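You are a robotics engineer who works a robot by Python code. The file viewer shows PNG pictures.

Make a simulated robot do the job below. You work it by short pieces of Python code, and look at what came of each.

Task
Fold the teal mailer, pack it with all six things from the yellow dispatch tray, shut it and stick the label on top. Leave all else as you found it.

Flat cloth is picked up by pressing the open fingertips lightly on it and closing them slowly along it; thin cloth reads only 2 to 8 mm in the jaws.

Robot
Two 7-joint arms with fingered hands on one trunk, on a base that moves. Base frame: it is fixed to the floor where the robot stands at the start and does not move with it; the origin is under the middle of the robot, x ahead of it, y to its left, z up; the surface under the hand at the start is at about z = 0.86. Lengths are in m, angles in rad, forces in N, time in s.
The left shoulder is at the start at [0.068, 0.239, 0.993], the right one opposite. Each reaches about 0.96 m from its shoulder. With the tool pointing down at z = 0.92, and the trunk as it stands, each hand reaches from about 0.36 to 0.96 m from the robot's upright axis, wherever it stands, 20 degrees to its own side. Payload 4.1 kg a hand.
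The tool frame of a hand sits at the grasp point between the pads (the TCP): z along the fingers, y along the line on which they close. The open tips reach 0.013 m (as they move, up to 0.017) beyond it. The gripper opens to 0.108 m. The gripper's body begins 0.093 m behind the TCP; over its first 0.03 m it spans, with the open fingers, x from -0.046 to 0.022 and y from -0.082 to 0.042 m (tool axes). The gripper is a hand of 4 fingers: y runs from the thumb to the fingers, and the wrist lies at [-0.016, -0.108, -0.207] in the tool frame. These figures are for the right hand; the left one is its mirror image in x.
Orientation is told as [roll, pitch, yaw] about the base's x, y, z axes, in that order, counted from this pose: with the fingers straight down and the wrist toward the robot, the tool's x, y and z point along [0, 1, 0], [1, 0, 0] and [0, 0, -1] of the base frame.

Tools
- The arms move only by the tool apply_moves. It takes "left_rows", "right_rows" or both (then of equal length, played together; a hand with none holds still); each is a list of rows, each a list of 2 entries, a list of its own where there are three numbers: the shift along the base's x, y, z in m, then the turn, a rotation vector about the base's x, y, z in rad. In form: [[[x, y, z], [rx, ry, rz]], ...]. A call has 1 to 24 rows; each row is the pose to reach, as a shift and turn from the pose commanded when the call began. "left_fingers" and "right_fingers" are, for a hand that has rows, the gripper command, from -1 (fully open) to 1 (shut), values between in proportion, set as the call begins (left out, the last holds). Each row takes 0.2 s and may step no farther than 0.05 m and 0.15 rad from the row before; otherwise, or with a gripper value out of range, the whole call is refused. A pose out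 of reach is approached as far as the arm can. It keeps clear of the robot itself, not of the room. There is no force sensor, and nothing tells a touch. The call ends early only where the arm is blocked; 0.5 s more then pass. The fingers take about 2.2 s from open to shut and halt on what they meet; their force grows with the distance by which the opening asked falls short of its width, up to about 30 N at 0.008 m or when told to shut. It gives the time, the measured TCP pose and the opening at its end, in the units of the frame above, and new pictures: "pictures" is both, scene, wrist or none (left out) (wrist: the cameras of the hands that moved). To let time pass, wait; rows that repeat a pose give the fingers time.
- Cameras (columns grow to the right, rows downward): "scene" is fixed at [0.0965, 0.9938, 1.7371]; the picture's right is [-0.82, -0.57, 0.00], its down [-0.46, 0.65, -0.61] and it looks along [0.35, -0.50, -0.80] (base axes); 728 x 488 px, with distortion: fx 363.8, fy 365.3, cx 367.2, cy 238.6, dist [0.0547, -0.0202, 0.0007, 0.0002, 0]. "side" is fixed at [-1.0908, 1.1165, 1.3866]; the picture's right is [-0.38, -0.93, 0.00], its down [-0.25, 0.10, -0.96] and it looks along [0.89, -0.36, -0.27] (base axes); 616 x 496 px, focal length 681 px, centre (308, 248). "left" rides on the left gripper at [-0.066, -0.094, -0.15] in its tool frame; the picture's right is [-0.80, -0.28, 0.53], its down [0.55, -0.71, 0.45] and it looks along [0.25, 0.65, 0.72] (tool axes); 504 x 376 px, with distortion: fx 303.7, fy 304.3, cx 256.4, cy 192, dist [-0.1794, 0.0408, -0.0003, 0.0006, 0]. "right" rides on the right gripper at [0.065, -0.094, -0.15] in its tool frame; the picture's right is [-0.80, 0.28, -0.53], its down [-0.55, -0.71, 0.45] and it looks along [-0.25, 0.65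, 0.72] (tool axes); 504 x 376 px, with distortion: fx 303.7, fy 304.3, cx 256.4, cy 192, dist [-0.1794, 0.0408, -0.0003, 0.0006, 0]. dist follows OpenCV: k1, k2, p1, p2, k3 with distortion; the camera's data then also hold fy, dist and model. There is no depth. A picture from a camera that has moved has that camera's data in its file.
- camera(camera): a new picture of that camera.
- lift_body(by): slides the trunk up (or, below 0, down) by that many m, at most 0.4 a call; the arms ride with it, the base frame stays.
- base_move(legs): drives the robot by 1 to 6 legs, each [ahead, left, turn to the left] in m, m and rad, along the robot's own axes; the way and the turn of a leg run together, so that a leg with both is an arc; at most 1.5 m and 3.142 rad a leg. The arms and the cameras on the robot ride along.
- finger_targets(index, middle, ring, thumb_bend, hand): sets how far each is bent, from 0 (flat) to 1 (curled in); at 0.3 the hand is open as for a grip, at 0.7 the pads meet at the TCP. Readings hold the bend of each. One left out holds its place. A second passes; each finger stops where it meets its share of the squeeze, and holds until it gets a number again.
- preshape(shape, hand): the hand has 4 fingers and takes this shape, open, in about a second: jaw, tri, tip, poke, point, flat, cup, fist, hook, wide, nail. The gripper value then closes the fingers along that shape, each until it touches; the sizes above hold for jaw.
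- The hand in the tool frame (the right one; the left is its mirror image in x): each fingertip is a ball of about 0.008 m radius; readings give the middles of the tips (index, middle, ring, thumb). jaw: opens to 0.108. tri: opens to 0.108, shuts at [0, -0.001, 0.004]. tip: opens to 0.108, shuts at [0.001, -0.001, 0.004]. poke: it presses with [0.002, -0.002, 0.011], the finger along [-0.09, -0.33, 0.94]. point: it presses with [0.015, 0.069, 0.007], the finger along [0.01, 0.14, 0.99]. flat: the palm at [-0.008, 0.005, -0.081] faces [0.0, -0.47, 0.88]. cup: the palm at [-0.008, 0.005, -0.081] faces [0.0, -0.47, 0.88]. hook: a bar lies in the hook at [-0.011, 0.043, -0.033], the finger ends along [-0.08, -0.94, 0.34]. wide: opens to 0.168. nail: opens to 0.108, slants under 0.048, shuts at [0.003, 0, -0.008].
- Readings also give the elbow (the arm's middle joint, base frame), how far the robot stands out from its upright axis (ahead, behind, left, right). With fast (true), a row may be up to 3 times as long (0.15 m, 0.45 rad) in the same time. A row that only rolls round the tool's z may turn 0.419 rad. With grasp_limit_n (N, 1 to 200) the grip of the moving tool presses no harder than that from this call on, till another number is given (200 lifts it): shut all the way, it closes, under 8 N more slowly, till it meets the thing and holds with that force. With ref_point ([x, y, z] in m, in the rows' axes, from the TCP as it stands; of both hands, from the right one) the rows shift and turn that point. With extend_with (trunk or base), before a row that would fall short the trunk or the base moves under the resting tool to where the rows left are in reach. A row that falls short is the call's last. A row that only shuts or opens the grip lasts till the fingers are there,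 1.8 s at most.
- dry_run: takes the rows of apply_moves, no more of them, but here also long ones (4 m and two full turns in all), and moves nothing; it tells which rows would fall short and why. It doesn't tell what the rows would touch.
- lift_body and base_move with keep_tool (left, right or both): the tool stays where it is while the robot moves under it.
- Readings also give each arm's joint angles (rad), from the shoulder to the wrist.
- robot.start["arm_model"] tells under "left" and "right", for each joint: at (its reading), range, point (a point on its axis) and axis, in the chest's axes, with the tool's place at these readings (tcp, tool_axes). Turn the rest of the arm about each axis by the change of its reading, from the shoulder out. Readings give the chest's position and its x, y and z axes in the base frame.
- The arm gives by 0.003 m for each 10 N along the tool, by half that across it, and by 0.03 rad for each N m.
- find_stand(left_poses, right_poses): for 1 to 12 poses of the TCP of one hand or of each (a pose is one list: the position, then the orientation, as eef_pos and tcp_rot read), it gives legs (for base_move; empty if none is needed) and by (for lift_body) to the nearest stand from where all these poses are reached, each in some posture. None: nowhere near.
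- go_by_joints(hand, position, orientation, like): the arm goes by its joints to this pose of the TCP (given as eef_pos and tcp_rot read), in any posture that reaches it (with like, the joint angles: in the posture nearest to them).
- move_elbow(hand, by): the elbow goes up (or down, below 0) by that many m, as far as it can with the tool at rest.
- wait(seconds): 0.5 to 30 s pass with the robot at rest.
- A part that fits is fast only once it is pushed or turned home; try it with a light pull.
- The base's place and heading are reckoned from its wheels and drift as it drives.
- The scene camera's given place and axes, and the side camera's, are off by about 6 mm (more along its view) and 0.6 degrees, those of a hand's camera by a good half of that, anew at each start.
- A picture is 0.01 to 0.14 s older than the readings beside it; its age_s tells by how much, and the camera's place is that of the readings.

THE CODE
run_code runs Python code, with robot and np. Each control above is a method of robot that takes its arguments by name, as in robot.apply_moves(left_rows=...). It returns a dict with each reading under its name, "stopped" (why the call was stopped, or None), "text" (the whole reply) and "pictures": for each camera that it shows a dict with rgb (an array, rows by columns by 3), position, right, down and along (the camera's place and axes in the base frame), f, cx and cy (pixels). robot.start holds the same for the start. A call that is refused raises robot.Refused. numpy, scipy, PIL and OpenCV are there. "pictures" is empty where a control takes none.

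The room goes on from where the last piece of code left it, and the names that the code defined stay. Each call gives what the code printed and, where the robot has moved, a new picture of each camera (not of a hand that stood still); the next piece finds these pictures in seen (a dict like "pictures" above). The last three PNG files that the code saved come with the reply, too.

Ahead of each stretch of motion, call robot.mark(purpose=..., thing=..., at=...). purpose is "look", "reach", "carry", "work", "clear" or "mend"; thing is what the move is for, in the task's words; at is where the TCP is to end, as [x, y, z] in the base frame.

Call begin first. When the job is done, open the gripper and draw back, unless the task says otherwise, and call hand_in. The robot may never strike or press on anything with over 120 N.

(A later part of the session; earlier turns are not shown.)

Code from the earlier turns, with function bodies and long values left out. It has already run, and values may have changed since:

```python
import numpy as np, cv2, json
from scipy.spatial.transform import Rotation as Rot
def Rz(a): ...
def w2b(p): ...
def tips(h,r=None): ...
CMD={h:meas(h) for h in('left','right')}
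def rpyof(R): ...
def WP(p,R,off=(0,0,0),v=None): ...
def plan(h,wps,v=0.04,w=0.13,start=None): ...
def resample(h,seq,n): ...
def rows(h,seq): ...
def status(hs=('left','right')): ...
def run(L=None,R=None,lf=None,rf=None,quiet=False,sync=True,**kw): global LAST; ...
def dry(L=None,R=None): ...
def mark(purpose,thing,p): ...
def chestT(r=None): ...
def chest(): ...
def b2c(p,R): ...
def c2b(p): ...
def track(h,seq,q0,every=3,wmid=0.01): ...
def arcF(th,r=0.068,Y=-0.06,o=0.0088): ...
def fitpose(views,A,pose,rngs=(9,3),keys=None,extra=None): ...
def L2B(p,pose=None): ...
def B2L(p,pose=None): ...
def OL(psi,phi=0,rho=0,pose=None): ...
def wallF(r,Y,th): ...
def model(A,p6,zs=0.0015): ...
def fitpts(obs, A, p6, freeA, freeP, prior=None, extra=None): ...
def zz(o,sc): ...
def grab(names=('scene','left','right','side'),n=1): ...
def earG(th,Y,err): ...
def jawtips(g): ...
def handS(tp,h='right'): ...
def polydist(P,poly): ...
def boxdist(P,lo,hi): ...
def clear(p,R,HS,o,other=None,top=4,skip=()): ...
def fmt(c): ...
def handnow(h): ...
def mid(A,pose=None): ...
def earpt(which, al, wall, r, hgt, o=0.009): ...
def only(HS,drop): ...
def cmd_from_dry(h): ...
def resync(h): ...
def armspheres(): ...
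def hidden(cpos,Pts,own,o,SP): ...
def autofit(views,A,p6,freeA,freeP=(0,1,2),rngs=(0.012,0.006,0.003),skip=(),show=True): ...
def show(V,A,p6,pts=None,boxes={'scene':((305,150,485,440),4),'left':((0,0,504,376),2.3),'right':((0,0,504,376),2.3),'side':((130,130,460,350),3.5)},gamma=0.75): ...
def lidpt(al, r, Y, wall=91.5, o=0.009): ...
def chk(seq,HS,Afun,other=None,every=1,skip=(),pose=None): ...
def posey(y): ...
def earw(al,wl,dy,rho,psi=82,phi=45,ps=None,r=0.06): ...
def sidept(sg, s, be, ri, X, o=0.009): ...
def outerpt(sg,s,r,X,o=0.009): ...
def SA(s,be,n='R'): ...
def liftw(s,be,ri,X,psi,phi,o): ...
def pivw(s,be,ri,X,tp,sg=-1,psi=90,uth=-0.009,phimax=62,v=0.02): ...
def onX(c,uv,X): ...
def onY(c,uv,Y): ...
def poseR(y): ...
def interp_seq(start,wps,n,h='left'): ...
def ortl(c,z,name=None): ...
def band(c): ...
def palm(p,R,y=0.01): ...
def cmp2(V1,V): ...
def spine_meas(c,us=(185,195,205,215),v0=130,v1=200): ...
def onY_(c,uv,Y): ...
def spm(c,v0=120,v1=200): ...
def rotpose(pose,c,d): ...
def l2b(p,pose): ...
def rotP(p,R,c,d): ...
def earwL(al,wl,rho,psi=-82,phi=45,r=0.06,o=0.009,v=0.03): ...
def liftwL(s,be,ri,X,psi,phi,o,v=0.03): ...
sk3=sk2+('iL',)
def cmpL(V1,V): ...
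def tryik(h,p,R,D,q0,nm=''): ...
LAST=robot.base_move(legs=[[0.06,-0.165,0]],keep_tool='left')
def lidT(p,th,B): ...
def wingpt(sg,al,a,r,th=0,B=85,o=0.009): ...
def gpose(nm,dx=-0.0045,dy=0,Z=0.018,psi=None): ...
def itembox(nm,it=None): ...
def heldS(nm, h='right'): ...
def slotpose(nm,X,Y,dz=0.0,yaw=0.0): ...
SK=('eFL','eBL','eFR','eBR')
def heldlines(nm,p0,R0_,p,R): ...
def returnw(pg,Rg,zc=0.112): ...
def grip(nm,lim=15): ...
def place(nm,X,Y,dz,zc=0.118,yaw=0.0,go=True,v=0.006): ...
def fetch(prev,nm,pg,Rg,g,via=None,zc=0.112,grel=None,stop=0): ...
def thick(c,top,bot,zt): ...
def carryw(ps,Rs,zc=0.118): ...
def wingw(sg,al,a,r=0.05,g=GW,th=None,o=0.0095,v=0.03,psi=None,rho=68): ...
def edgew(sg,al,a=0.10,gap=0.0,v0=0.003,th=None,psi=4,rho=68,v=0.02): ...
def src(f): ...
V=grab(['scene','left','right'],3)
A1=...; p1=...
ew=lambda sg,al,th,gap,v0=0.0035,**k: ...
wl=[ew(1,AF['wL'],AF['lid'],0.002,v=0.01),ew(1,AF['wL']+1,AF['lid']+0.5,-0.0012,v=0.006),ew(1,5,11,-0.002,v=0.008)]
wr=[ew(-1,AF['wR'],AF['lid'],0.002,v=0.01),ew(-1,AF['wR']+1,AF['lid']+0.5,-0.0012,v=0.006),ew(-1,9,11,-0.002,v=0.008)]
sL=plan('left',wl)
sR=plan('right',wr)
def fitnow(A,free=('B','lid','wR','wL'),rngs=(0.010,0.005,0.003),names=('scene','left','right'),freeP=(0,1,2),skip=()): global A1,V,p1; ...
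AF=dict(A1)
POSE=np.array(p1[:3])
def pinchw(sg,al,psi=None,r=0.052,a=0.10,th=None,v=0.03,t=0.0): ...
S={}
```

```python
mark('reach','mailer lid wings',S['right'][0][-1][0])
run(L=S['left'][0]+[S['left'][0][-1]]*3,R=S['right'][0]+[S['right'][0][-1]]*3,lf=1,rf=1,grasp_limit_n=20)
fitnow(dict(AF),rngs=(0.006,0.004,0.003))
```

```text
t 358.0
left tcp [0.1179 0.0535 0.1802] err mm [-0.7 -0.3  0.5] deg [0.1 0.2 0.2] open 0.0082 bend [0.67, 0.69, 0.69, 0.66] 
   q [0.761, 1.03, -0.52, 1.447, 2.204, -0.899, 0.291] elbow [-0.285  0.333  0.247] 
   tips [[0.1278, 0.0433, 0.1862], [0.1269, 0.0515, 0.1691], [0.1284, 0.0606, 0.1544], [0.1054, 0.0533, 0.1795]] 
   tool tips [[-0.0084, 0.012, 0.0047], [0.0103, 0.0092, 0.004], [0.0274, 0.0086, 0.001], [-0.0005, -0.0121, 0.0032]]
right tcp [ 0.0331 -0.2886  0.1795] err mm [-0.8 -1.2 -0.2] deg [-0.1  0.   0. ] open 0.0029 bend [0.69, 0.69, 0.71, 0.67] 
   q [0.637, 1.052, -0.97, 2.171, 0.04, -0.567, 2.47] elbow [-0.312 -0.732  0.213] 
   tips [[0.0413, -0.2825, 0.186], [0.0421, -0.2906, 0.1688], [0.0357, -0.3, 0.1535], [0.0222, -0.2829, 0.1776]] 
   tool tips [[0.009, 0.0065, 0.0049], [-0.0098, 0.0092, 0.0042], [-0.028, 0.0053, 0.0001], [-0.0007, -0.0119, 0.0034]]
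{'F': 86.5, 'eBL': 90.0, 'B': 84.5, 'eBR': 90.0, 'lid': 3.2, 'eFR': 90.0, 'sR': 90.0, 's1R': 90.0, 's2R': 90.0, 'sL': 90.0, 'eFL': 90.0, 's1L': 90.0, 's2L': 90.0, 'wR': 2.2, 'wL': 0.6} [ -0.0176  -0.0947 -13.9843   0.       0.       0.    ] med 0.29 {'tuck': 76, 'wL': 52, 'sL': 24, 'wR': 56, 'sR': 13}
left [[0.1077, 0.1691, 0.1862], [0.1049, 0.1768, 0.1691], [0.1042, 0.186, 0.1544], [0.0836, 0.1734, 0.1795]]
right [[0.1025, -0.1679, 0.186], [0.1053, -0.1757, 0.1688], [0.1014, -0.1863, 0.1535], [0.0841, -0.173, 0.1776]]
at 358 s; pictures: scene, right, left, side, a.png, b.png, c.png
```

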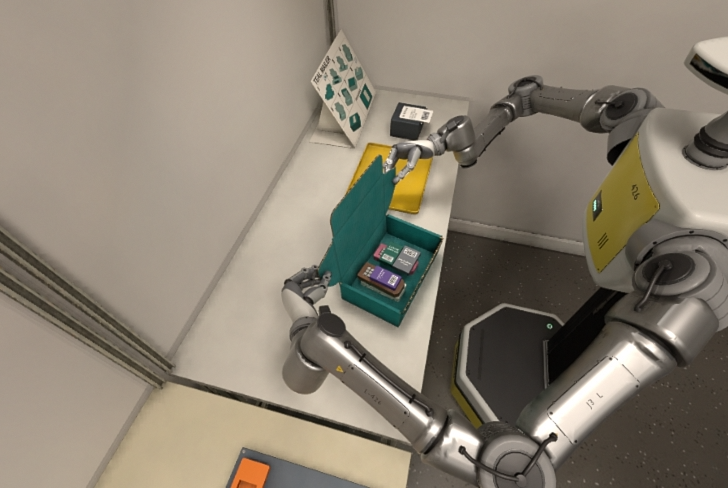

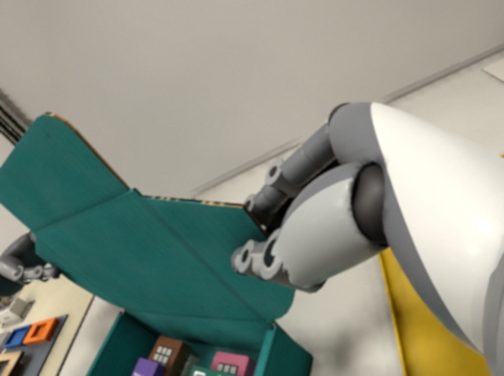

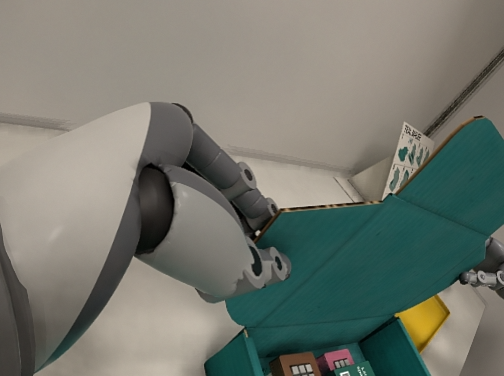

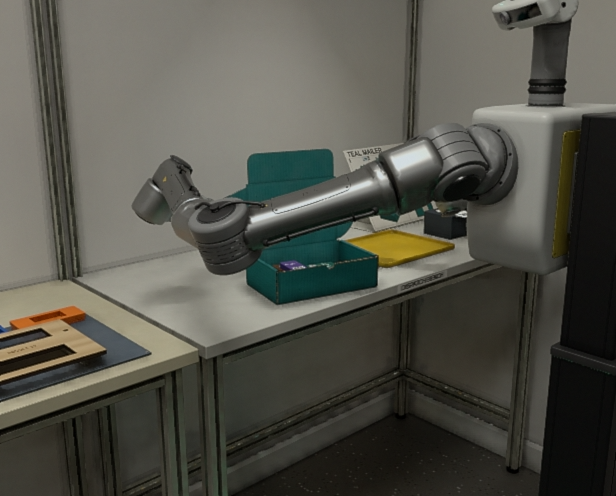

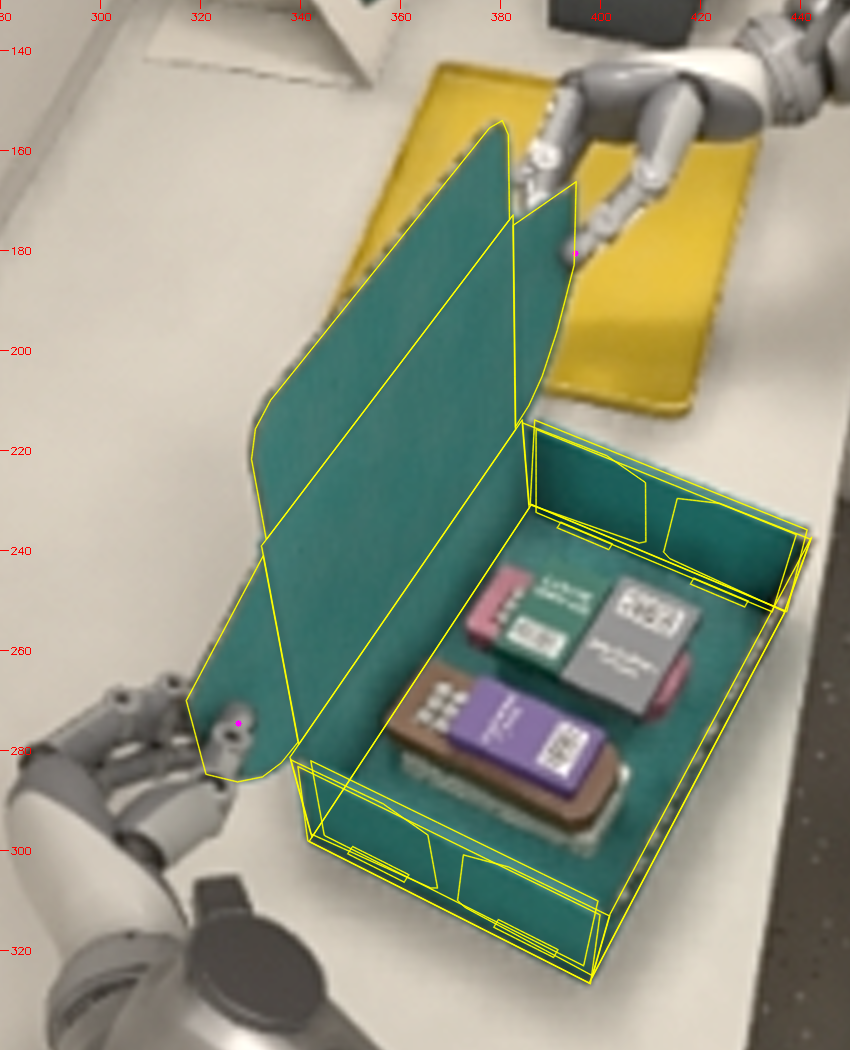

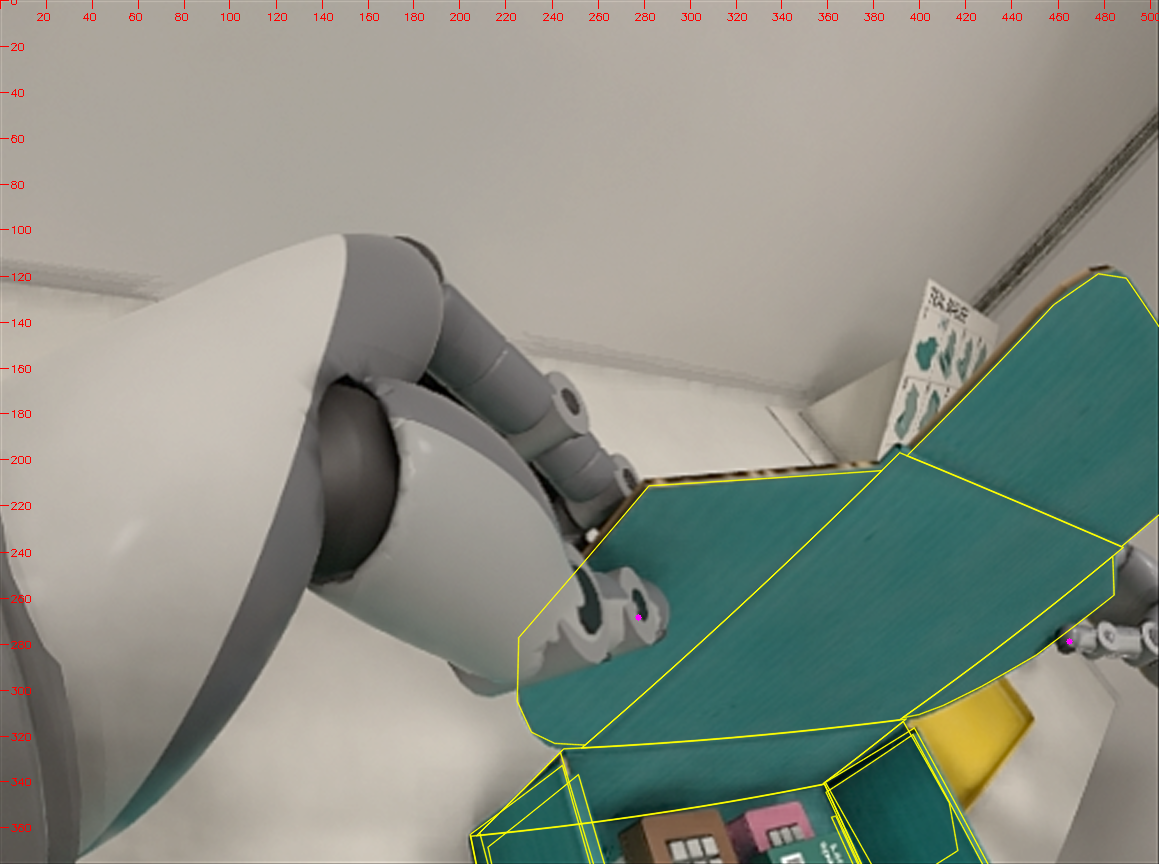

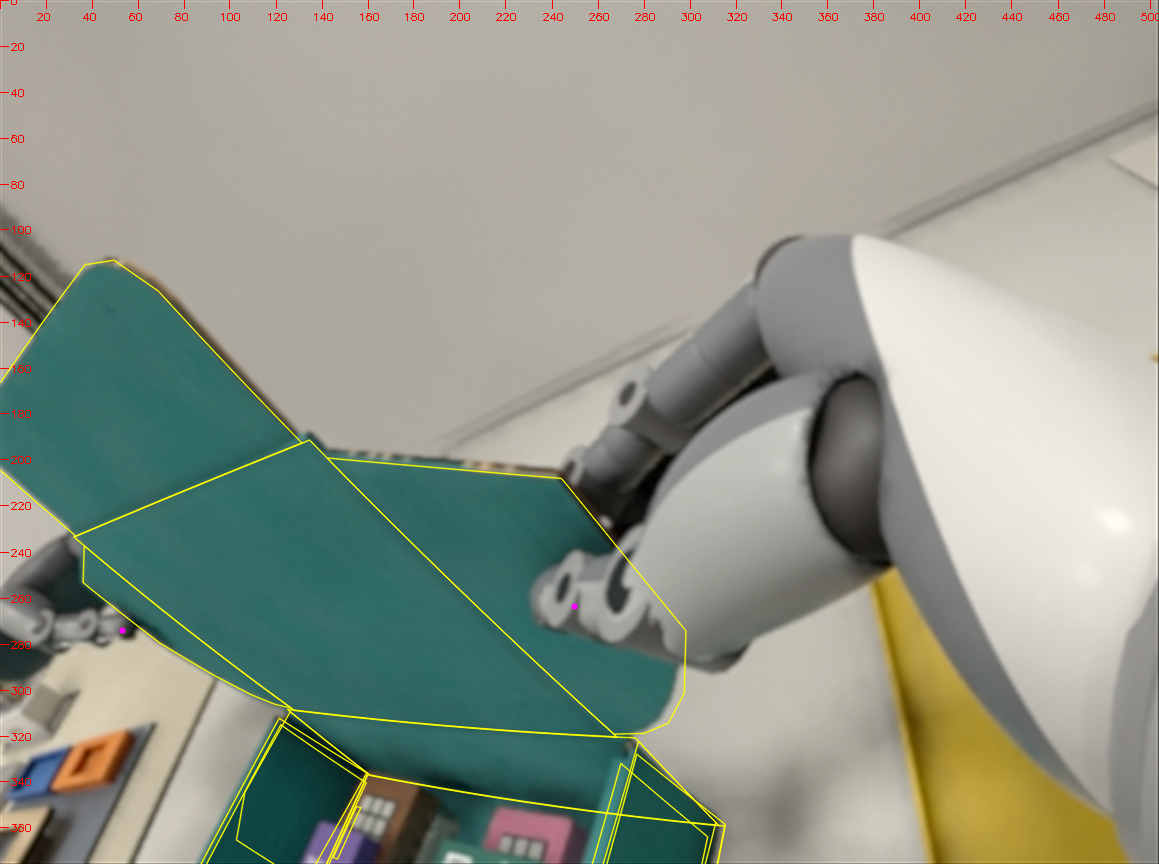

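```python
mark('work','mailer lid wings',S['right'][1][-1][0])
run(L=S['left'][1][:4],R=S['right'][1][:4])
fitnow(dict(AF,wL=31,wR=31),rngs=(0.008,0.004,0.003))
```

```text
t 359.8
left tcp [0.086  0.0538 0.1813] err mm [-2.1  0.3  0.4] deg [ 0.4  0.1 -0.2] open 0.0001 bend [0.7, 0.71, 0.71, 0.69] 
   q [0.405, 1.107, -0.508, 2.032, 0.801, -0.457, 1.693] elbow [-0.377  0.369  0.207] 
   tips [[0.0947, 0.0488, 0.1875], [0.0911, 0.0555, 0.1709], [0.087, 0.0642, 0.1557], [0.08, 0.0497, 0.1821]] 
   tool tips [[-0.0086, 0.0069, 0.0042], [0.0096, 0.0053, 0.004], [0.0273, 0.0038, 0.0014], [-0.0017, -0.0069, 0.0017]]
right tcp [ 0.0057 -0.276   0.1809] err mm [-1.3 -3.1  0. ] deg [-0.2 -0.  -0.1] open 0.0 bend [0.69, 0.71, 0.71, 0.69] 
   q [0.613, 0.716, -1.042, 2.339, -0.305, -1.492, 2.588] elbow [-0.285 -0.646  0.126] 
   tips [[0.0153, -0.2739, 0.1862], [0.0083, -0.2803, 0.1714], [0.0017, -0.2849, 0.1552], [0.0011, -0.2683, 0.1814]] 
   tool tips [[0.0081, 0.0054, 0.0055], [-0.0092, 0.0048, 0.0027], [-0.0272, 0.0033, 0.0018], [0.0014, -0.0086, 0.0018]]
{'F': 86.5, 'eBL': 90.0, 'B': 84.2, 'eBR': 90.0, 'lid': -0.2, 'eFR': 90.0, 'sR': 90.0, 's1R': 90.0, 's2R': 90.0, 'sL': 90.0, 'eFL': 90.0, 's1L': 90.0, 's2L': 90.0, 'wR': 30.4, 'wL': 28.2} [ -0.0298  -0.0923 -13.6075   0.       0.       0.    ] med 0.26 {'tuck': 56, 'wL': 29, 'sL': 9, 'wR': 39, 'sR': 11}
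left [[0.0878, 0.1664, 0.1875], [0.0827, 0.1721, 0.1709], [0.0767, 0.1796, 0.1557], [0.0734, 0.1638, 0.1821]]
right [[0.0866, -0.1659, 0.1862], [0.0813, -0.1737, 0.1714], [0.076, -0.1798, 0.1552], [0.0715, -0.1638, 0.1814]]
at 360 s; pictures: scene, right, left, side, a.png, b.png, c.png
```

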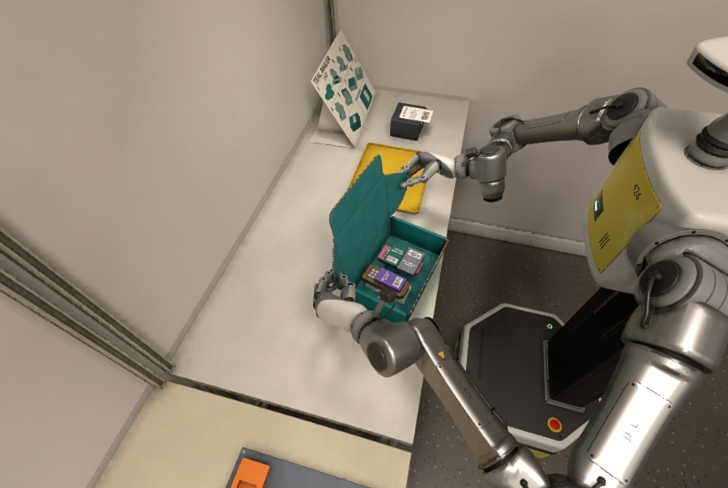

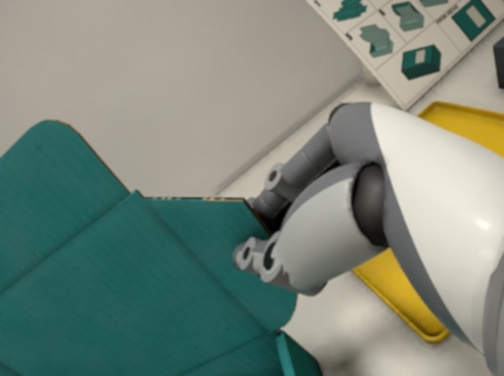

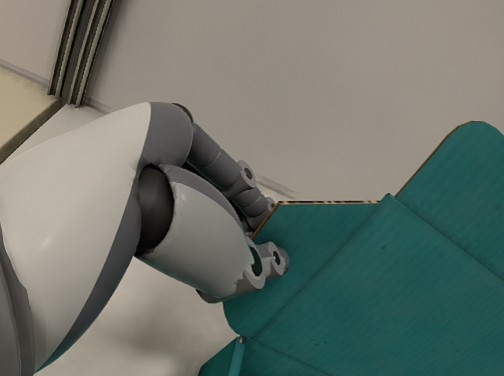

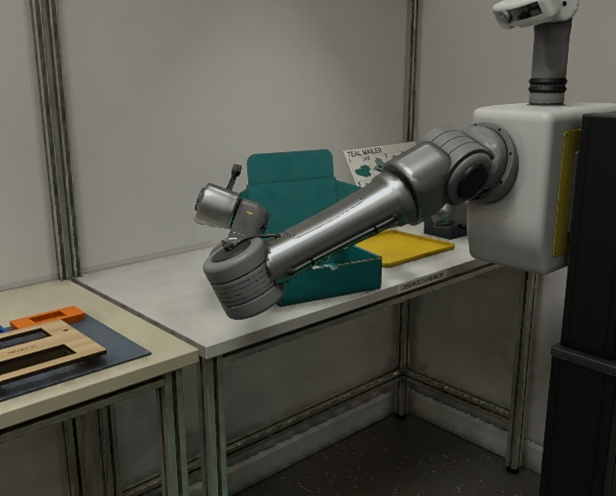

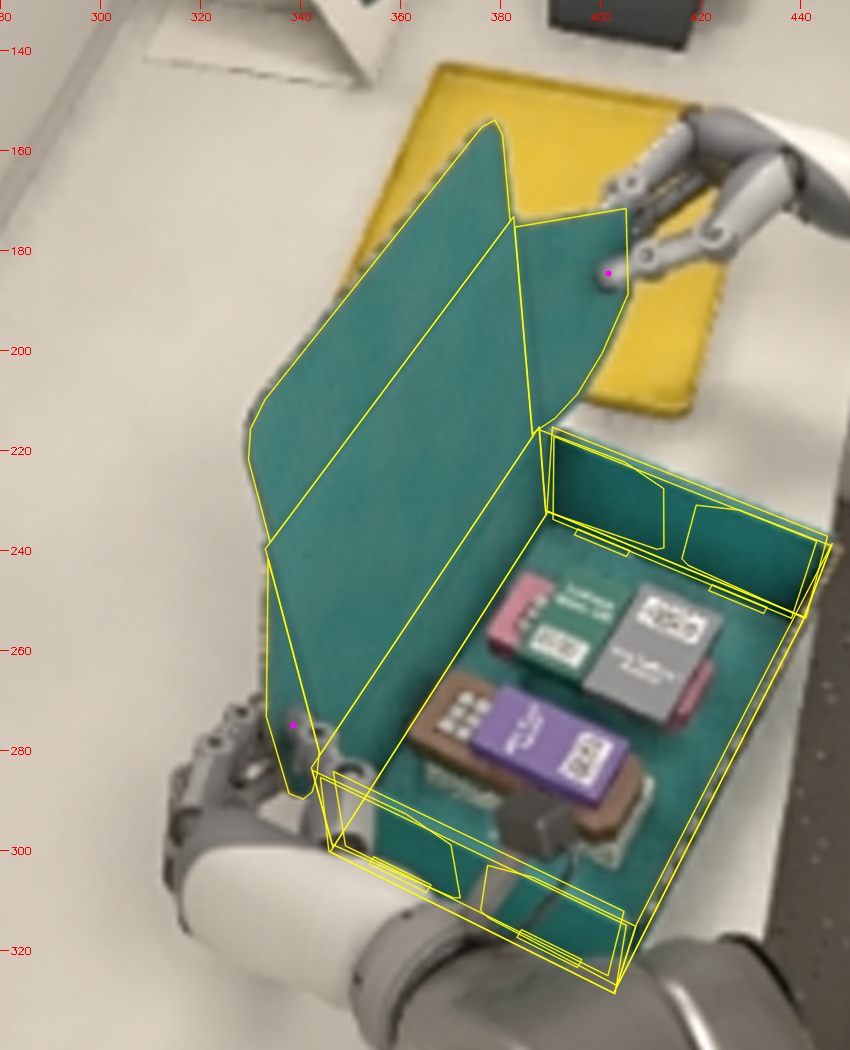

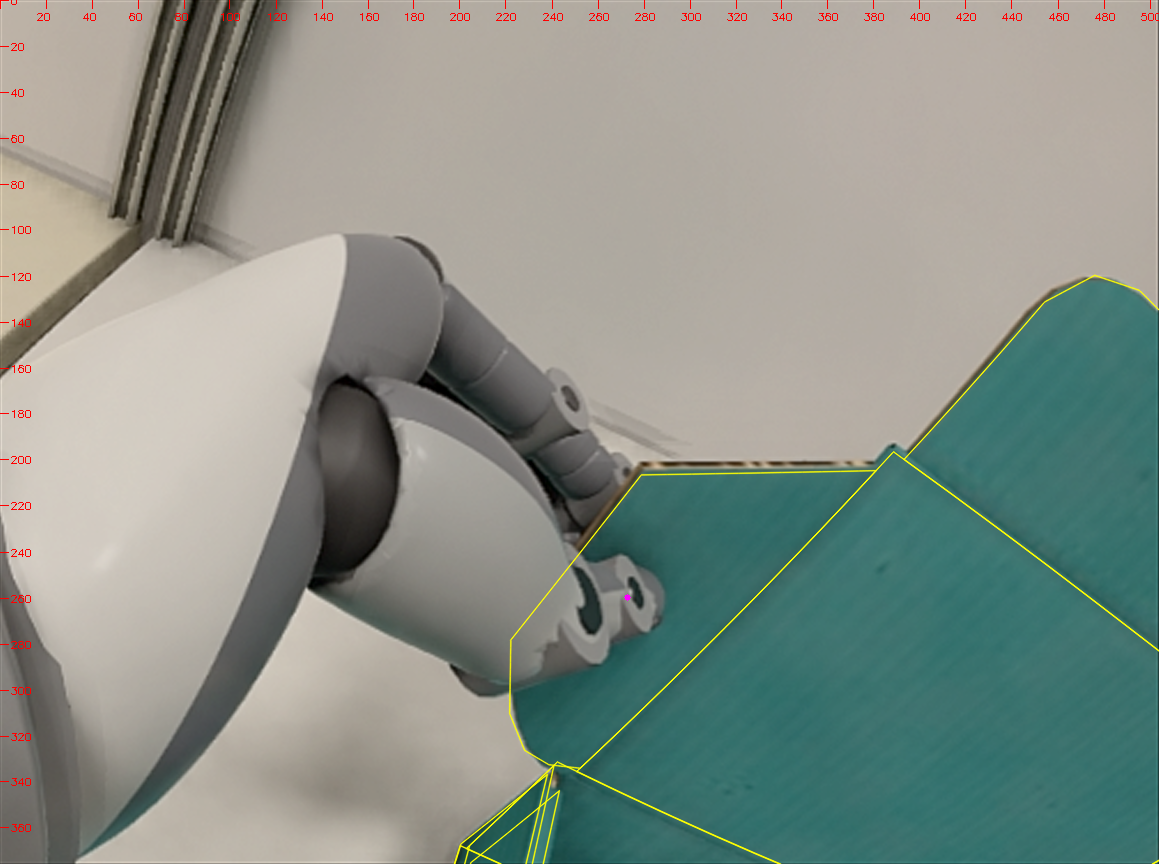

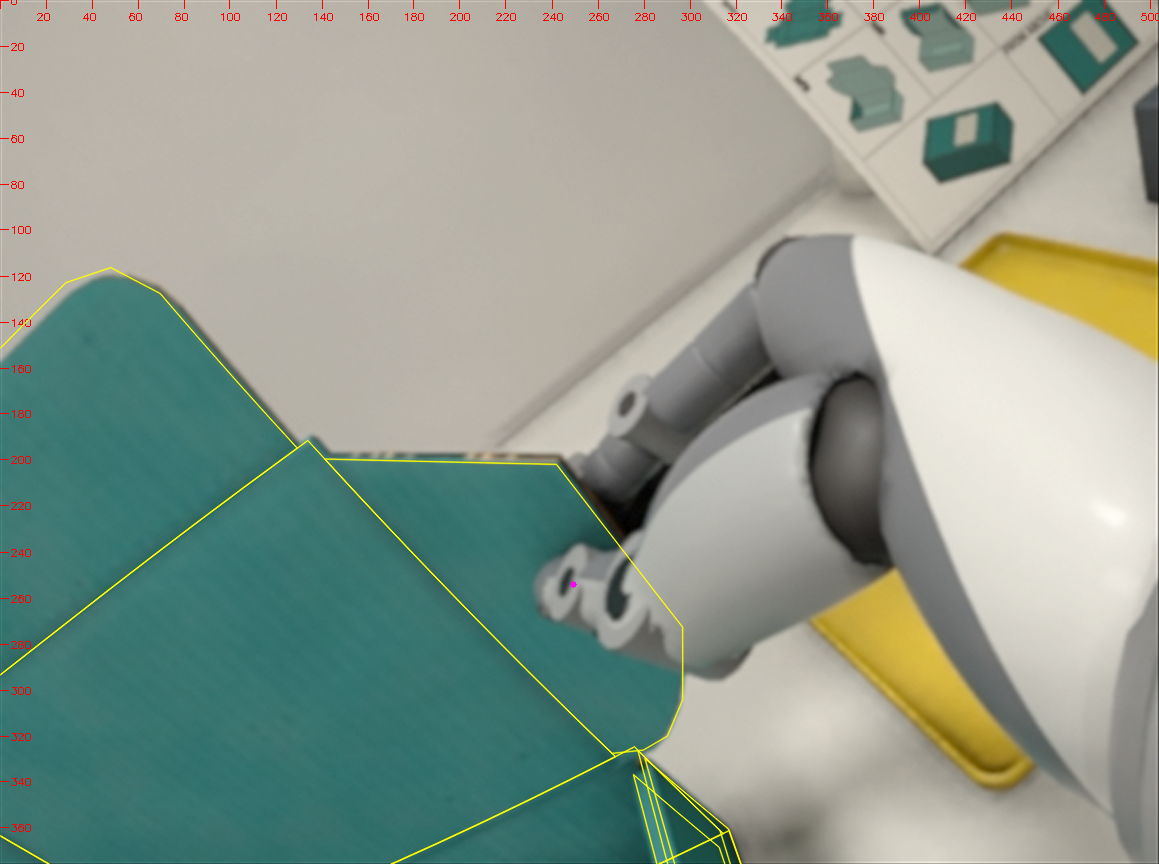

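```python
P_old=POSE.copy(); P_new=np.array([0.003,-0.105,0.0]); AFs=dict(AF)
S2={}
N=7
for sg,h in((1,'left'),(-1,'right')):
    w=[]
    for k in range(1,N+1):
        s=k/N; POSE=P_old+(P_new-P_old)*s
        w.append(pinchw(sg,32+34*s,31+24*s,th=3.1+4.4*s))
    S2[h]=plan(h,w,w=0.145); print(h,len(S2[h]))
    track(h,S2[h],LAST[h+'_joint angles'],every=2)
POSE=P_new.copy()
r=robot.dry_run(left_rows=rows('left',S2['left']),right_rows=rows('right',S2['right'])); print(r['text'][:200])
if 'every row is in reach' in r['text']:
    mark('work','mailer lid wings',S2['right'][-1][0])
    run(L=S2['left'],R=S2['right'])
    POSE=P_new-[0.008,0,0]
    fitnow(dict(AF,wL=63,wR=63,lid=2),rngs=(0.012,0.008,0.004,0.003))
```

```text
left 7
0 e0.000 [ 0.32  1.   -0.41  2.07  0.62 -0.57  1.8 ] mg 0.44 elb [-0.39  0.35  0.17] wr [-0.09  0.19  0.25]
2 e0.000 [ 0.24  0.81 -0.32  2.18  0.32 -0.82  1.92] mg 0.34 elb [-0.4   0.31  0.1 ] wr [-0.13  0.16  0.24]
4 e0.000 [ 0.2   0.63 -0.31  2.25  0.05 -1.03  2.  ] mg 0.27 elb [-0.41  0.25  0.06] wr [-0.16  0.11  0.24]
6 e0.000 [ 0.2   0.44 -0.34  2.27 -0.22 -1.2   2.04] mg 0.24 elb [-0.41  0.19  0.02] wr [-0.18  0.07  0.24]
right 7
0 e0.000 [ 0.6   0.65 -1.01  2.3  -0.32 -1.5   2.55] mg 0.22 elb [-0.28 -0.62  0.11] wr [-0.21 -0.33  0.25]
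2 e0.000 [ 0.56  0.54 -0.95  2.24 -0.38 -1.52  2.48] mg 0.27 elb [-0.29 -0.59  0.08] wr [-0.2  -0.31  0.24]
4 e0.000 [ 0.53  0.44 -0.9   2.18 -0.44 -1.52  2.43] mg 0.33 elb [-0.3  -0.56  0.06] wr [-0.19 -0.29  0.24]
6 e0.000 [ 0.5   0.34 -0.85  2.12 -0.51 -1.51  2.39] mg 0.40 elb [-0.31 -0.52  0.05] wr [-0.18 -0.28  0.24]
every row is in reach
left fingertips at the last pose, as now bent (base frame): [[0.375, 0.664, 1.044], [0.369, 0.665, 1.027], [0.36, 0.666, 1.012], [0.368, 0.653, 1.038]]
right fingertips at the la
t 361.7
left tcp [0.0427 0.0393 0.1813] err mm [ 0.9 -0.6  3.3] deg [ 0.2 -0.1  0. ] open 0.0001 bend [0.71, 0.71, 0.71, 0.69] 
   q [0.216, 0.522, -0.398, 2.283, -0.229, -1.22, 2.133] elbow [-0.407  0.221  0.032] 
   tips [[0.0523, 0.0411, 0.1878], [0.046, 0.0433, 0.1708], [0.0362, 0.0469, 0.1555], [0.0402, 0.0303, 0.1805]] 
   tool tips [[-0.0086, 0.0069, 0.0042], [0.0096, 0.0053, 0.004], [0.0275, 0.0028, -0.0001], [-0.0003, -0.0088, 0.0033]]
right tcp [ 0.0425 -0.252   0.1785] err mm [ 0.7 -2.   0.5] deg [-0.   0.   0.1] open 0.0 bend [0.7, 0.71, 0.71, 0.68] 
   q [0.634, 0.501, -1.011, 2.155, -0.422, -1.606, 2.601] elbow [-0.266 -0.569  0.092] 
   tips [[0.0509, -0.2519, 0.1865], [0.0446, -0.2562, 0.1688], [0.0363, -0.259, 0.1517], [0.0394, -0.2434, 0.1794]] 
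   tool tips [[0.01, 0.0047, 0.0037], [-0.0092, 0.0048, 0.0027], [-0.0282, 0.0026, 0.0008], [0.0016, -0.0088, 0.002]]
{'F': 86.5, 'eBL': 90.0, 'B': 79.9, 'eBR': 90.0, 'lid': 12.2, 'eFR': 90.0, 'sR': 90.0, 's1R': 90.0, 's2R': 90.0, 'sL': 90.0, 'eFL': 90.0, 's1L': 90.0, 's2L': 90.0, 'wR': 62.4, 'wL': 71.0} [-0.0022 -0.1009 -0.9086  0.      0.      0.    ] med 0.25 {'tuck': 53, 'wL': 23, 'sL': 13, 'wR': 32, 'sR': 1}
left [[0.0522, 0.1428, 0.1878], [0.0458, 0.145, 0.1708], [0.036, 0.1484, 0.1555], [0.0403, 0.1319, 0.1805]]
right [[0.0555, -0.1501, 0.1865], [0.0492, -0.1545, 0.1688], [0.041, -0.1574, 0.1517], [0.0438, -0.1418, 0.1794]]
at 362 s; pictures: scene, right, left, side, a.png, b.png, c.png
```

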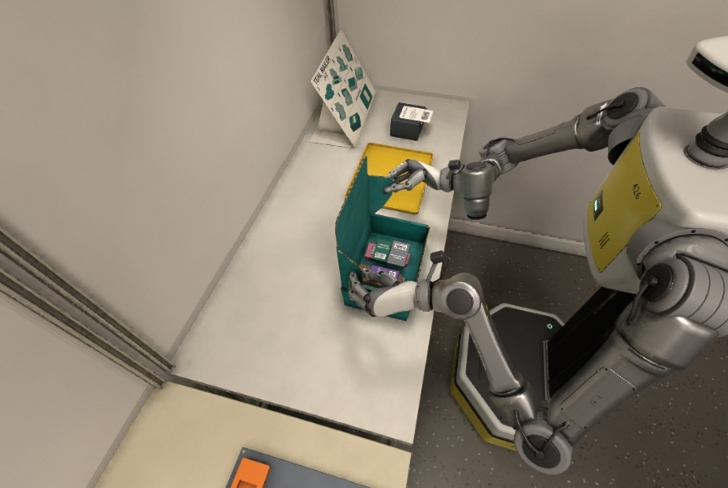

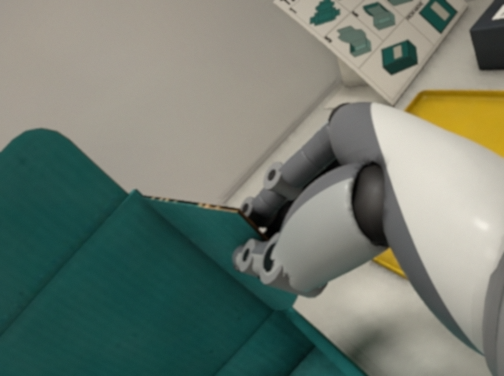

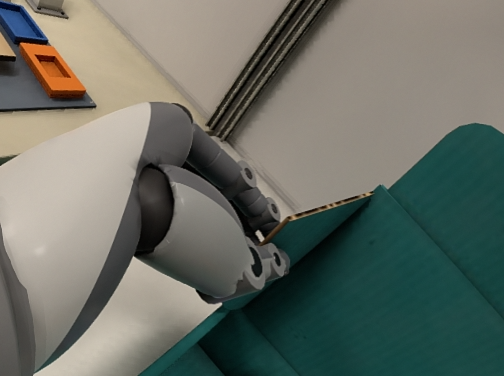

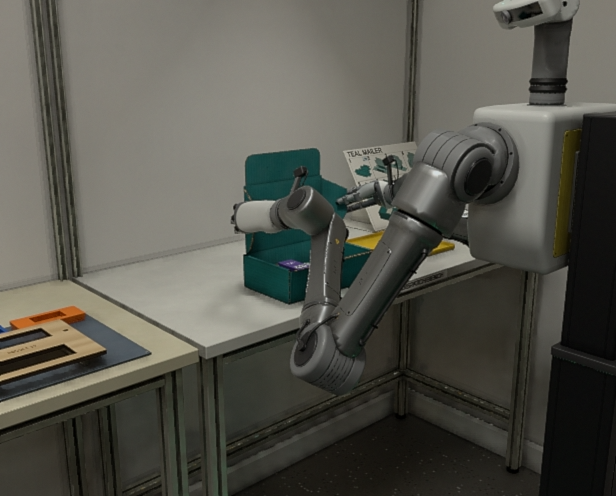

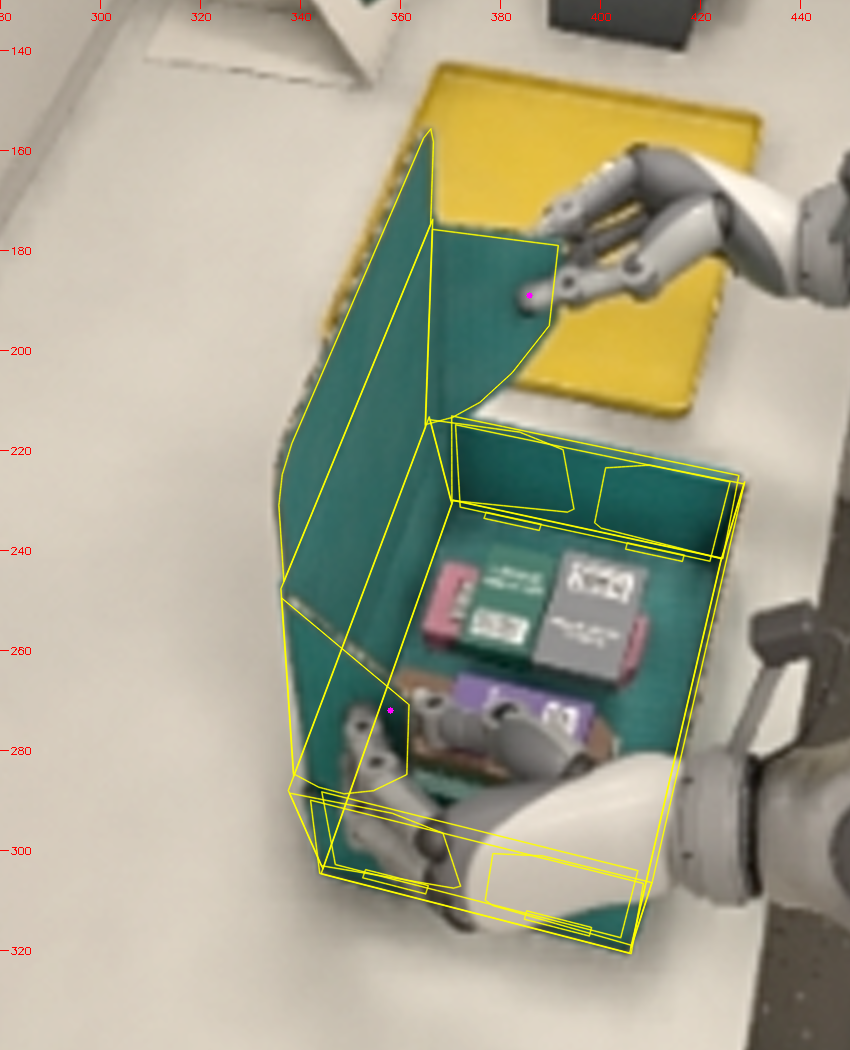

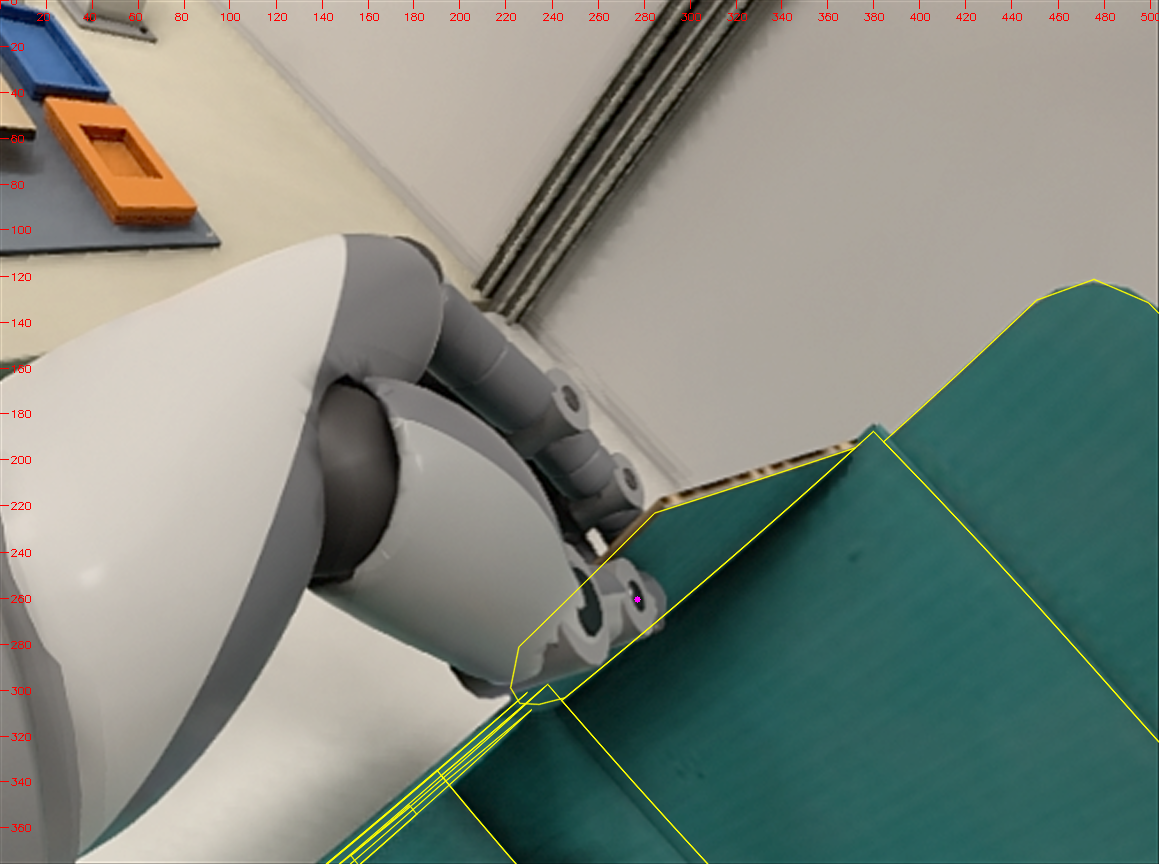

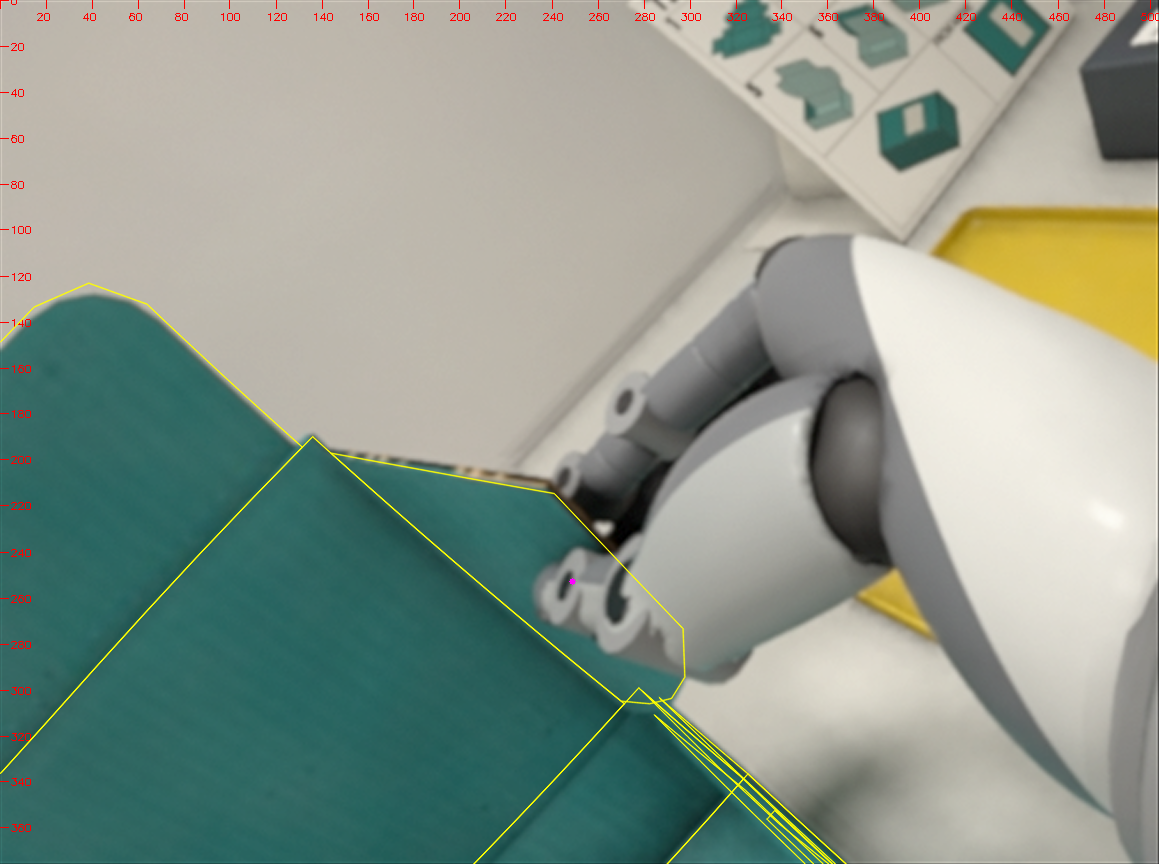

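```python
AF=dict(A1); POSE=np.array(p1[:3])
G2=-0.05; T2=jawtips(G2); print(T2.round(4))
def thw(sg,p,psi,g=G2,rho=68,v=0.035,phi=0):
    return WP(L2B([p[0],sg*p[1],p[2]]),OL(sg*psi,phi,-sg*rho),jawtips(g)[3]*([-1,1,1] if sg>0 else [1,1,1]),v=v)
S3={}
for sg,h in((1,'left'),(-1,'right')):
    p,R=CMD[h]; t0=B2L(p+R@(T2[3]*([-1,1,1] if sg>0 else [1,1,1]))); print(h,t0.round(3))
    s=[(p,R)]+plan(h,[thw(sg,(abs(t0[0])-0.001,abs(t0[1])+0.006,0.178),52),thw(sg,(0.02,0.15,0.178),44),thw(sg,(0.024,0.182,0.178),36),thw(sg,(0.038,0.200,0.178),28),thw(sg,(0.056,0.204,0.178),20),thw(sg,(0.072,0.198,0.178),12)],w=0.16,v=0.04)
    S3[h]=s; HS=handS(T2,h); pr=CMD[h]
    for (p,R) in s:
        print(h,'%.2f'%Rot.from_matrix(R@pr[1].T).magnitude(),B2L(p+R@(T2[3]*([-1,1,1] if sg>0 else [1,1,1]))).round(3),fmt(clear(p,R,HS,mid(dict(AF,wL=42,wR=38,lid=7)),top=3,skip=SK)),'|',fmt(clear(p,R,HS,mid(dict(AF,wL=30,wR=28,lid=5)),top=1,skip=SK)),'|',fmt(clear(p,R,HS,mid(dict(AF,wL=55,wR=50,lid=10)),top=1,skip=SK))); pr=(p,R)
dry(L=S3['left'],R=S3['right'])
```

```text
[[ 0.0079  0.0359  0.0042]
 [-0.0101  0.0361  0.0035]
 [-0.0275  0.037   0.0004]
 [-0.0037 -0.0358  0.0029]]
left [0.023 0.111 0.174]
left 0.00 [0.023 0.111 0.174] wL/midT:-5 lid/idxT:50 sL/ringT:76 | wL/idxT:2 | wL/midT:12
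left 0.08 [0.022 0.117 0.178] wL/midT:-1 lid/idxT:51 tuck/idxT:74 | wL/idxM:-1 | wL/idxT:16
left 0.14 [0.02  0.15  0.178] wL/idxT:21 lid/idxT:71 tuck/idxT:91 | wL/idxT:6 | wL/thT:15
left 0.14 [0.024 0.182 0.178] wL/thT:26 lid/thT:91 sL/thT:102 | wL/idxT:32 | wL/thT:19
left 0.14 [0.038 0.2   0.178] wL/thT:25 lid/thT:94 sL/thT:111 | wL/thT:30 | wL/thT:31
left 0.14 [0.056 0.204 0.178] wL/thT:23 lid/thT:87 tuck/thT:110 | wL/thT:20 | wL/thT:37
left 0.14 [0.072 0.198 0.178] wL/thT:21 lid/thT:74 tuck/thT:100 | wL/thT:8 | wL/thT:39
right [ 0.026 -0.118  0.174]
right 0.00 [ 0.026 -0.118  0.174] wR/midT:-2 lid/idxT:52 tuck/idxT:79 | wR/idxT:-3 | wR/midT:15
right 0.05 [ 0.025 -0.124  0.178] wR/midT:2 lid/idxT:55 tuck/idxT:78 | wR/idxT:-6 | wR/midT:19
right 0.14 [ 0.02  -0.15   0.178] wR/idxT:16 lid/idxT:71 tuck/idxT:91 | wR/idxT:5 | wR/thT:21
right 0.14 [ 0.024 -0.182  0.178] wR/thT:28 lid/thT:91 sR/thT:102 | wR/idxT:30 | wR/thT:18
right 0.14 [ 0.038 -0.2    0.178] wR/thT:25 lid/thT:94 sR/thT:111 | wR/thT:32 | wR/thT:27
right 0.14 [ 0.056 -0.204  0.178] wR/thT:20 lid/thT:87 tuck/thT:110 | wR/thT:20 | wR/thT:31
right 0.14 [ 0.072 -0.198  0.178] wR/thT:17 lid/thT:74 tuck/thT:100 | wR/thT:7 | wR/thT:34
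every row is in reach
left fingertips at the last pose, as now bent (base frame): [[0.416, 0.74, 1.048], [0.411, 0.745, 1.032], [0.404, 0.753, 1.017], [0.401, 0.735, 1.042]]
right fingertips at the last pose, as now bent (base frame): [[0.547, 0.361, 1.05], [0.548, 0.353, 1.032], [0.547, 0.343, 1.016], [0.534, 0.354, 1.043]]
at 362 s; pictures: scene, side
```

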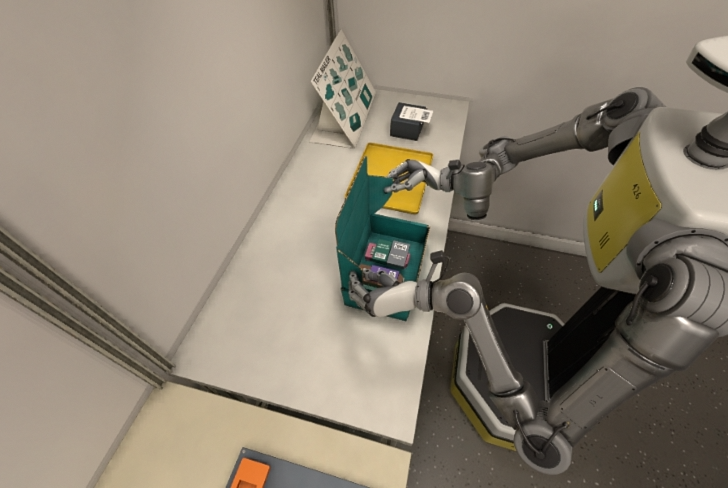

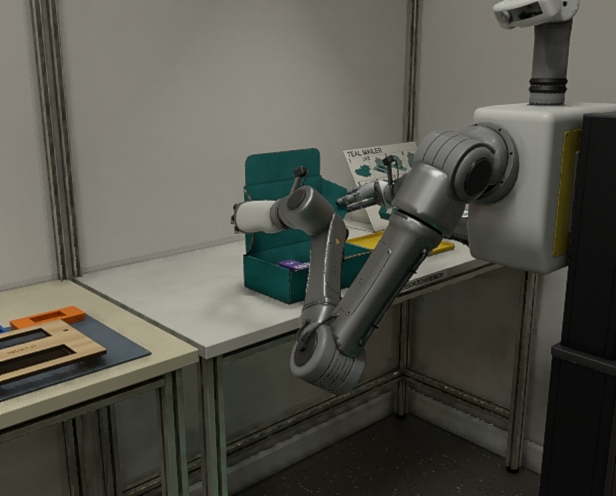

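```python
mark('reach','mailer lid wings',S3['right'][-1][0])
run(L=S3['left'],R=S3['right'],lf=G2,rf=G2)
fitnow(dict(AF,wL=40,wR=36,lid=7,B=82),rngs=(0.012,0.008,0.004,0.003))
```

```text
t 366.3
left tcp [0.1052 0.1053 0.1819] err mm [-2.7  1.3 -0.7] deg [-0.   0.2  0.1] open 0.0567 bend [0.49, 0.49, 0.49, 0.49] 
   q [0.396, 1.026, -0.246, 1.855, 1.461, -0.621, 1.011] elbow [-0.373  0.356  0.189] 
   tips [[0.1414, 0.1044, 0.1884], [0.1412, 0.1131, 0.1712], [0.14, 0.123, 0.1558], [0.0694, 0.0971, 0.1772]] 
   tool tips [[-0.0091, 0.0353, 0.0049], [0.01, 0.0369, 0.0034], [0.0281, 0.0377, -0.0001], [0.004, -0.0367, 0.0029]]
right tcp [ 0.1022 -0.3086  0.1828] err mm [0.9 0.7 0.2] deg [0.1 0.1 0. ] open 0.0565 bend [0.49, 0.49, 0.49, 0.49] 
   q [0.724, 1.025, -0.956, 1.97, 0.248, -0.419, 2.313] elbow [-0.287 -0.721  0.224] 
   tips [[0.1393, -0.3096, 0.1893], [0.1376, -0.3164, 0.1732], [0.1353, -0.3265, 0.1572], [0.0674, -0.2988, 0.1782]] 
   tool tips [[0.0088, 0.0363, 0.0043], [-0.0087, 0.0362, 0.0038], [-0.0274, 0.0363, 0.0002], [-0.0037, -0.0361, 0.0034]]
{'F': 86.5, 'eBL': 90.0, 'B': 82.5, 'eBR': 90.0, 'lid': 6.2, 'eFR': 90.0, 'sR': 90.0, 's1R': 90.0, 's2R': 90.0, 'sL': 90.0, 'eFL': 90.0, 's1L': 90.0, 's2L': 90.0, 'wR': 33.5, 'wL': 33.6} [-0.0015 -0.1018 -0.6945  0.      0.      0.    ] med 0.24 {'tuck': 51, 'wL': 24, 'sL': 21, 'wR': 35, 'sR': 9}
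left [[0.1403, 0.2079, 0.1884], [0.1401, 0.2166, 0.1712], [0.1388, 0.2265, 0.1558], [0.0685, 0.1997, 0.1772]]
right [[0.1433, -0.2061, 0.1893], [0.1416, -0.2129, 0.1732], [0.1395, -0.223, 0.1572], [0.0713, -0.1962, 0.1782]]
at 366 s; pictures: scene, right, left, side, a.png, b.png, c.png
```

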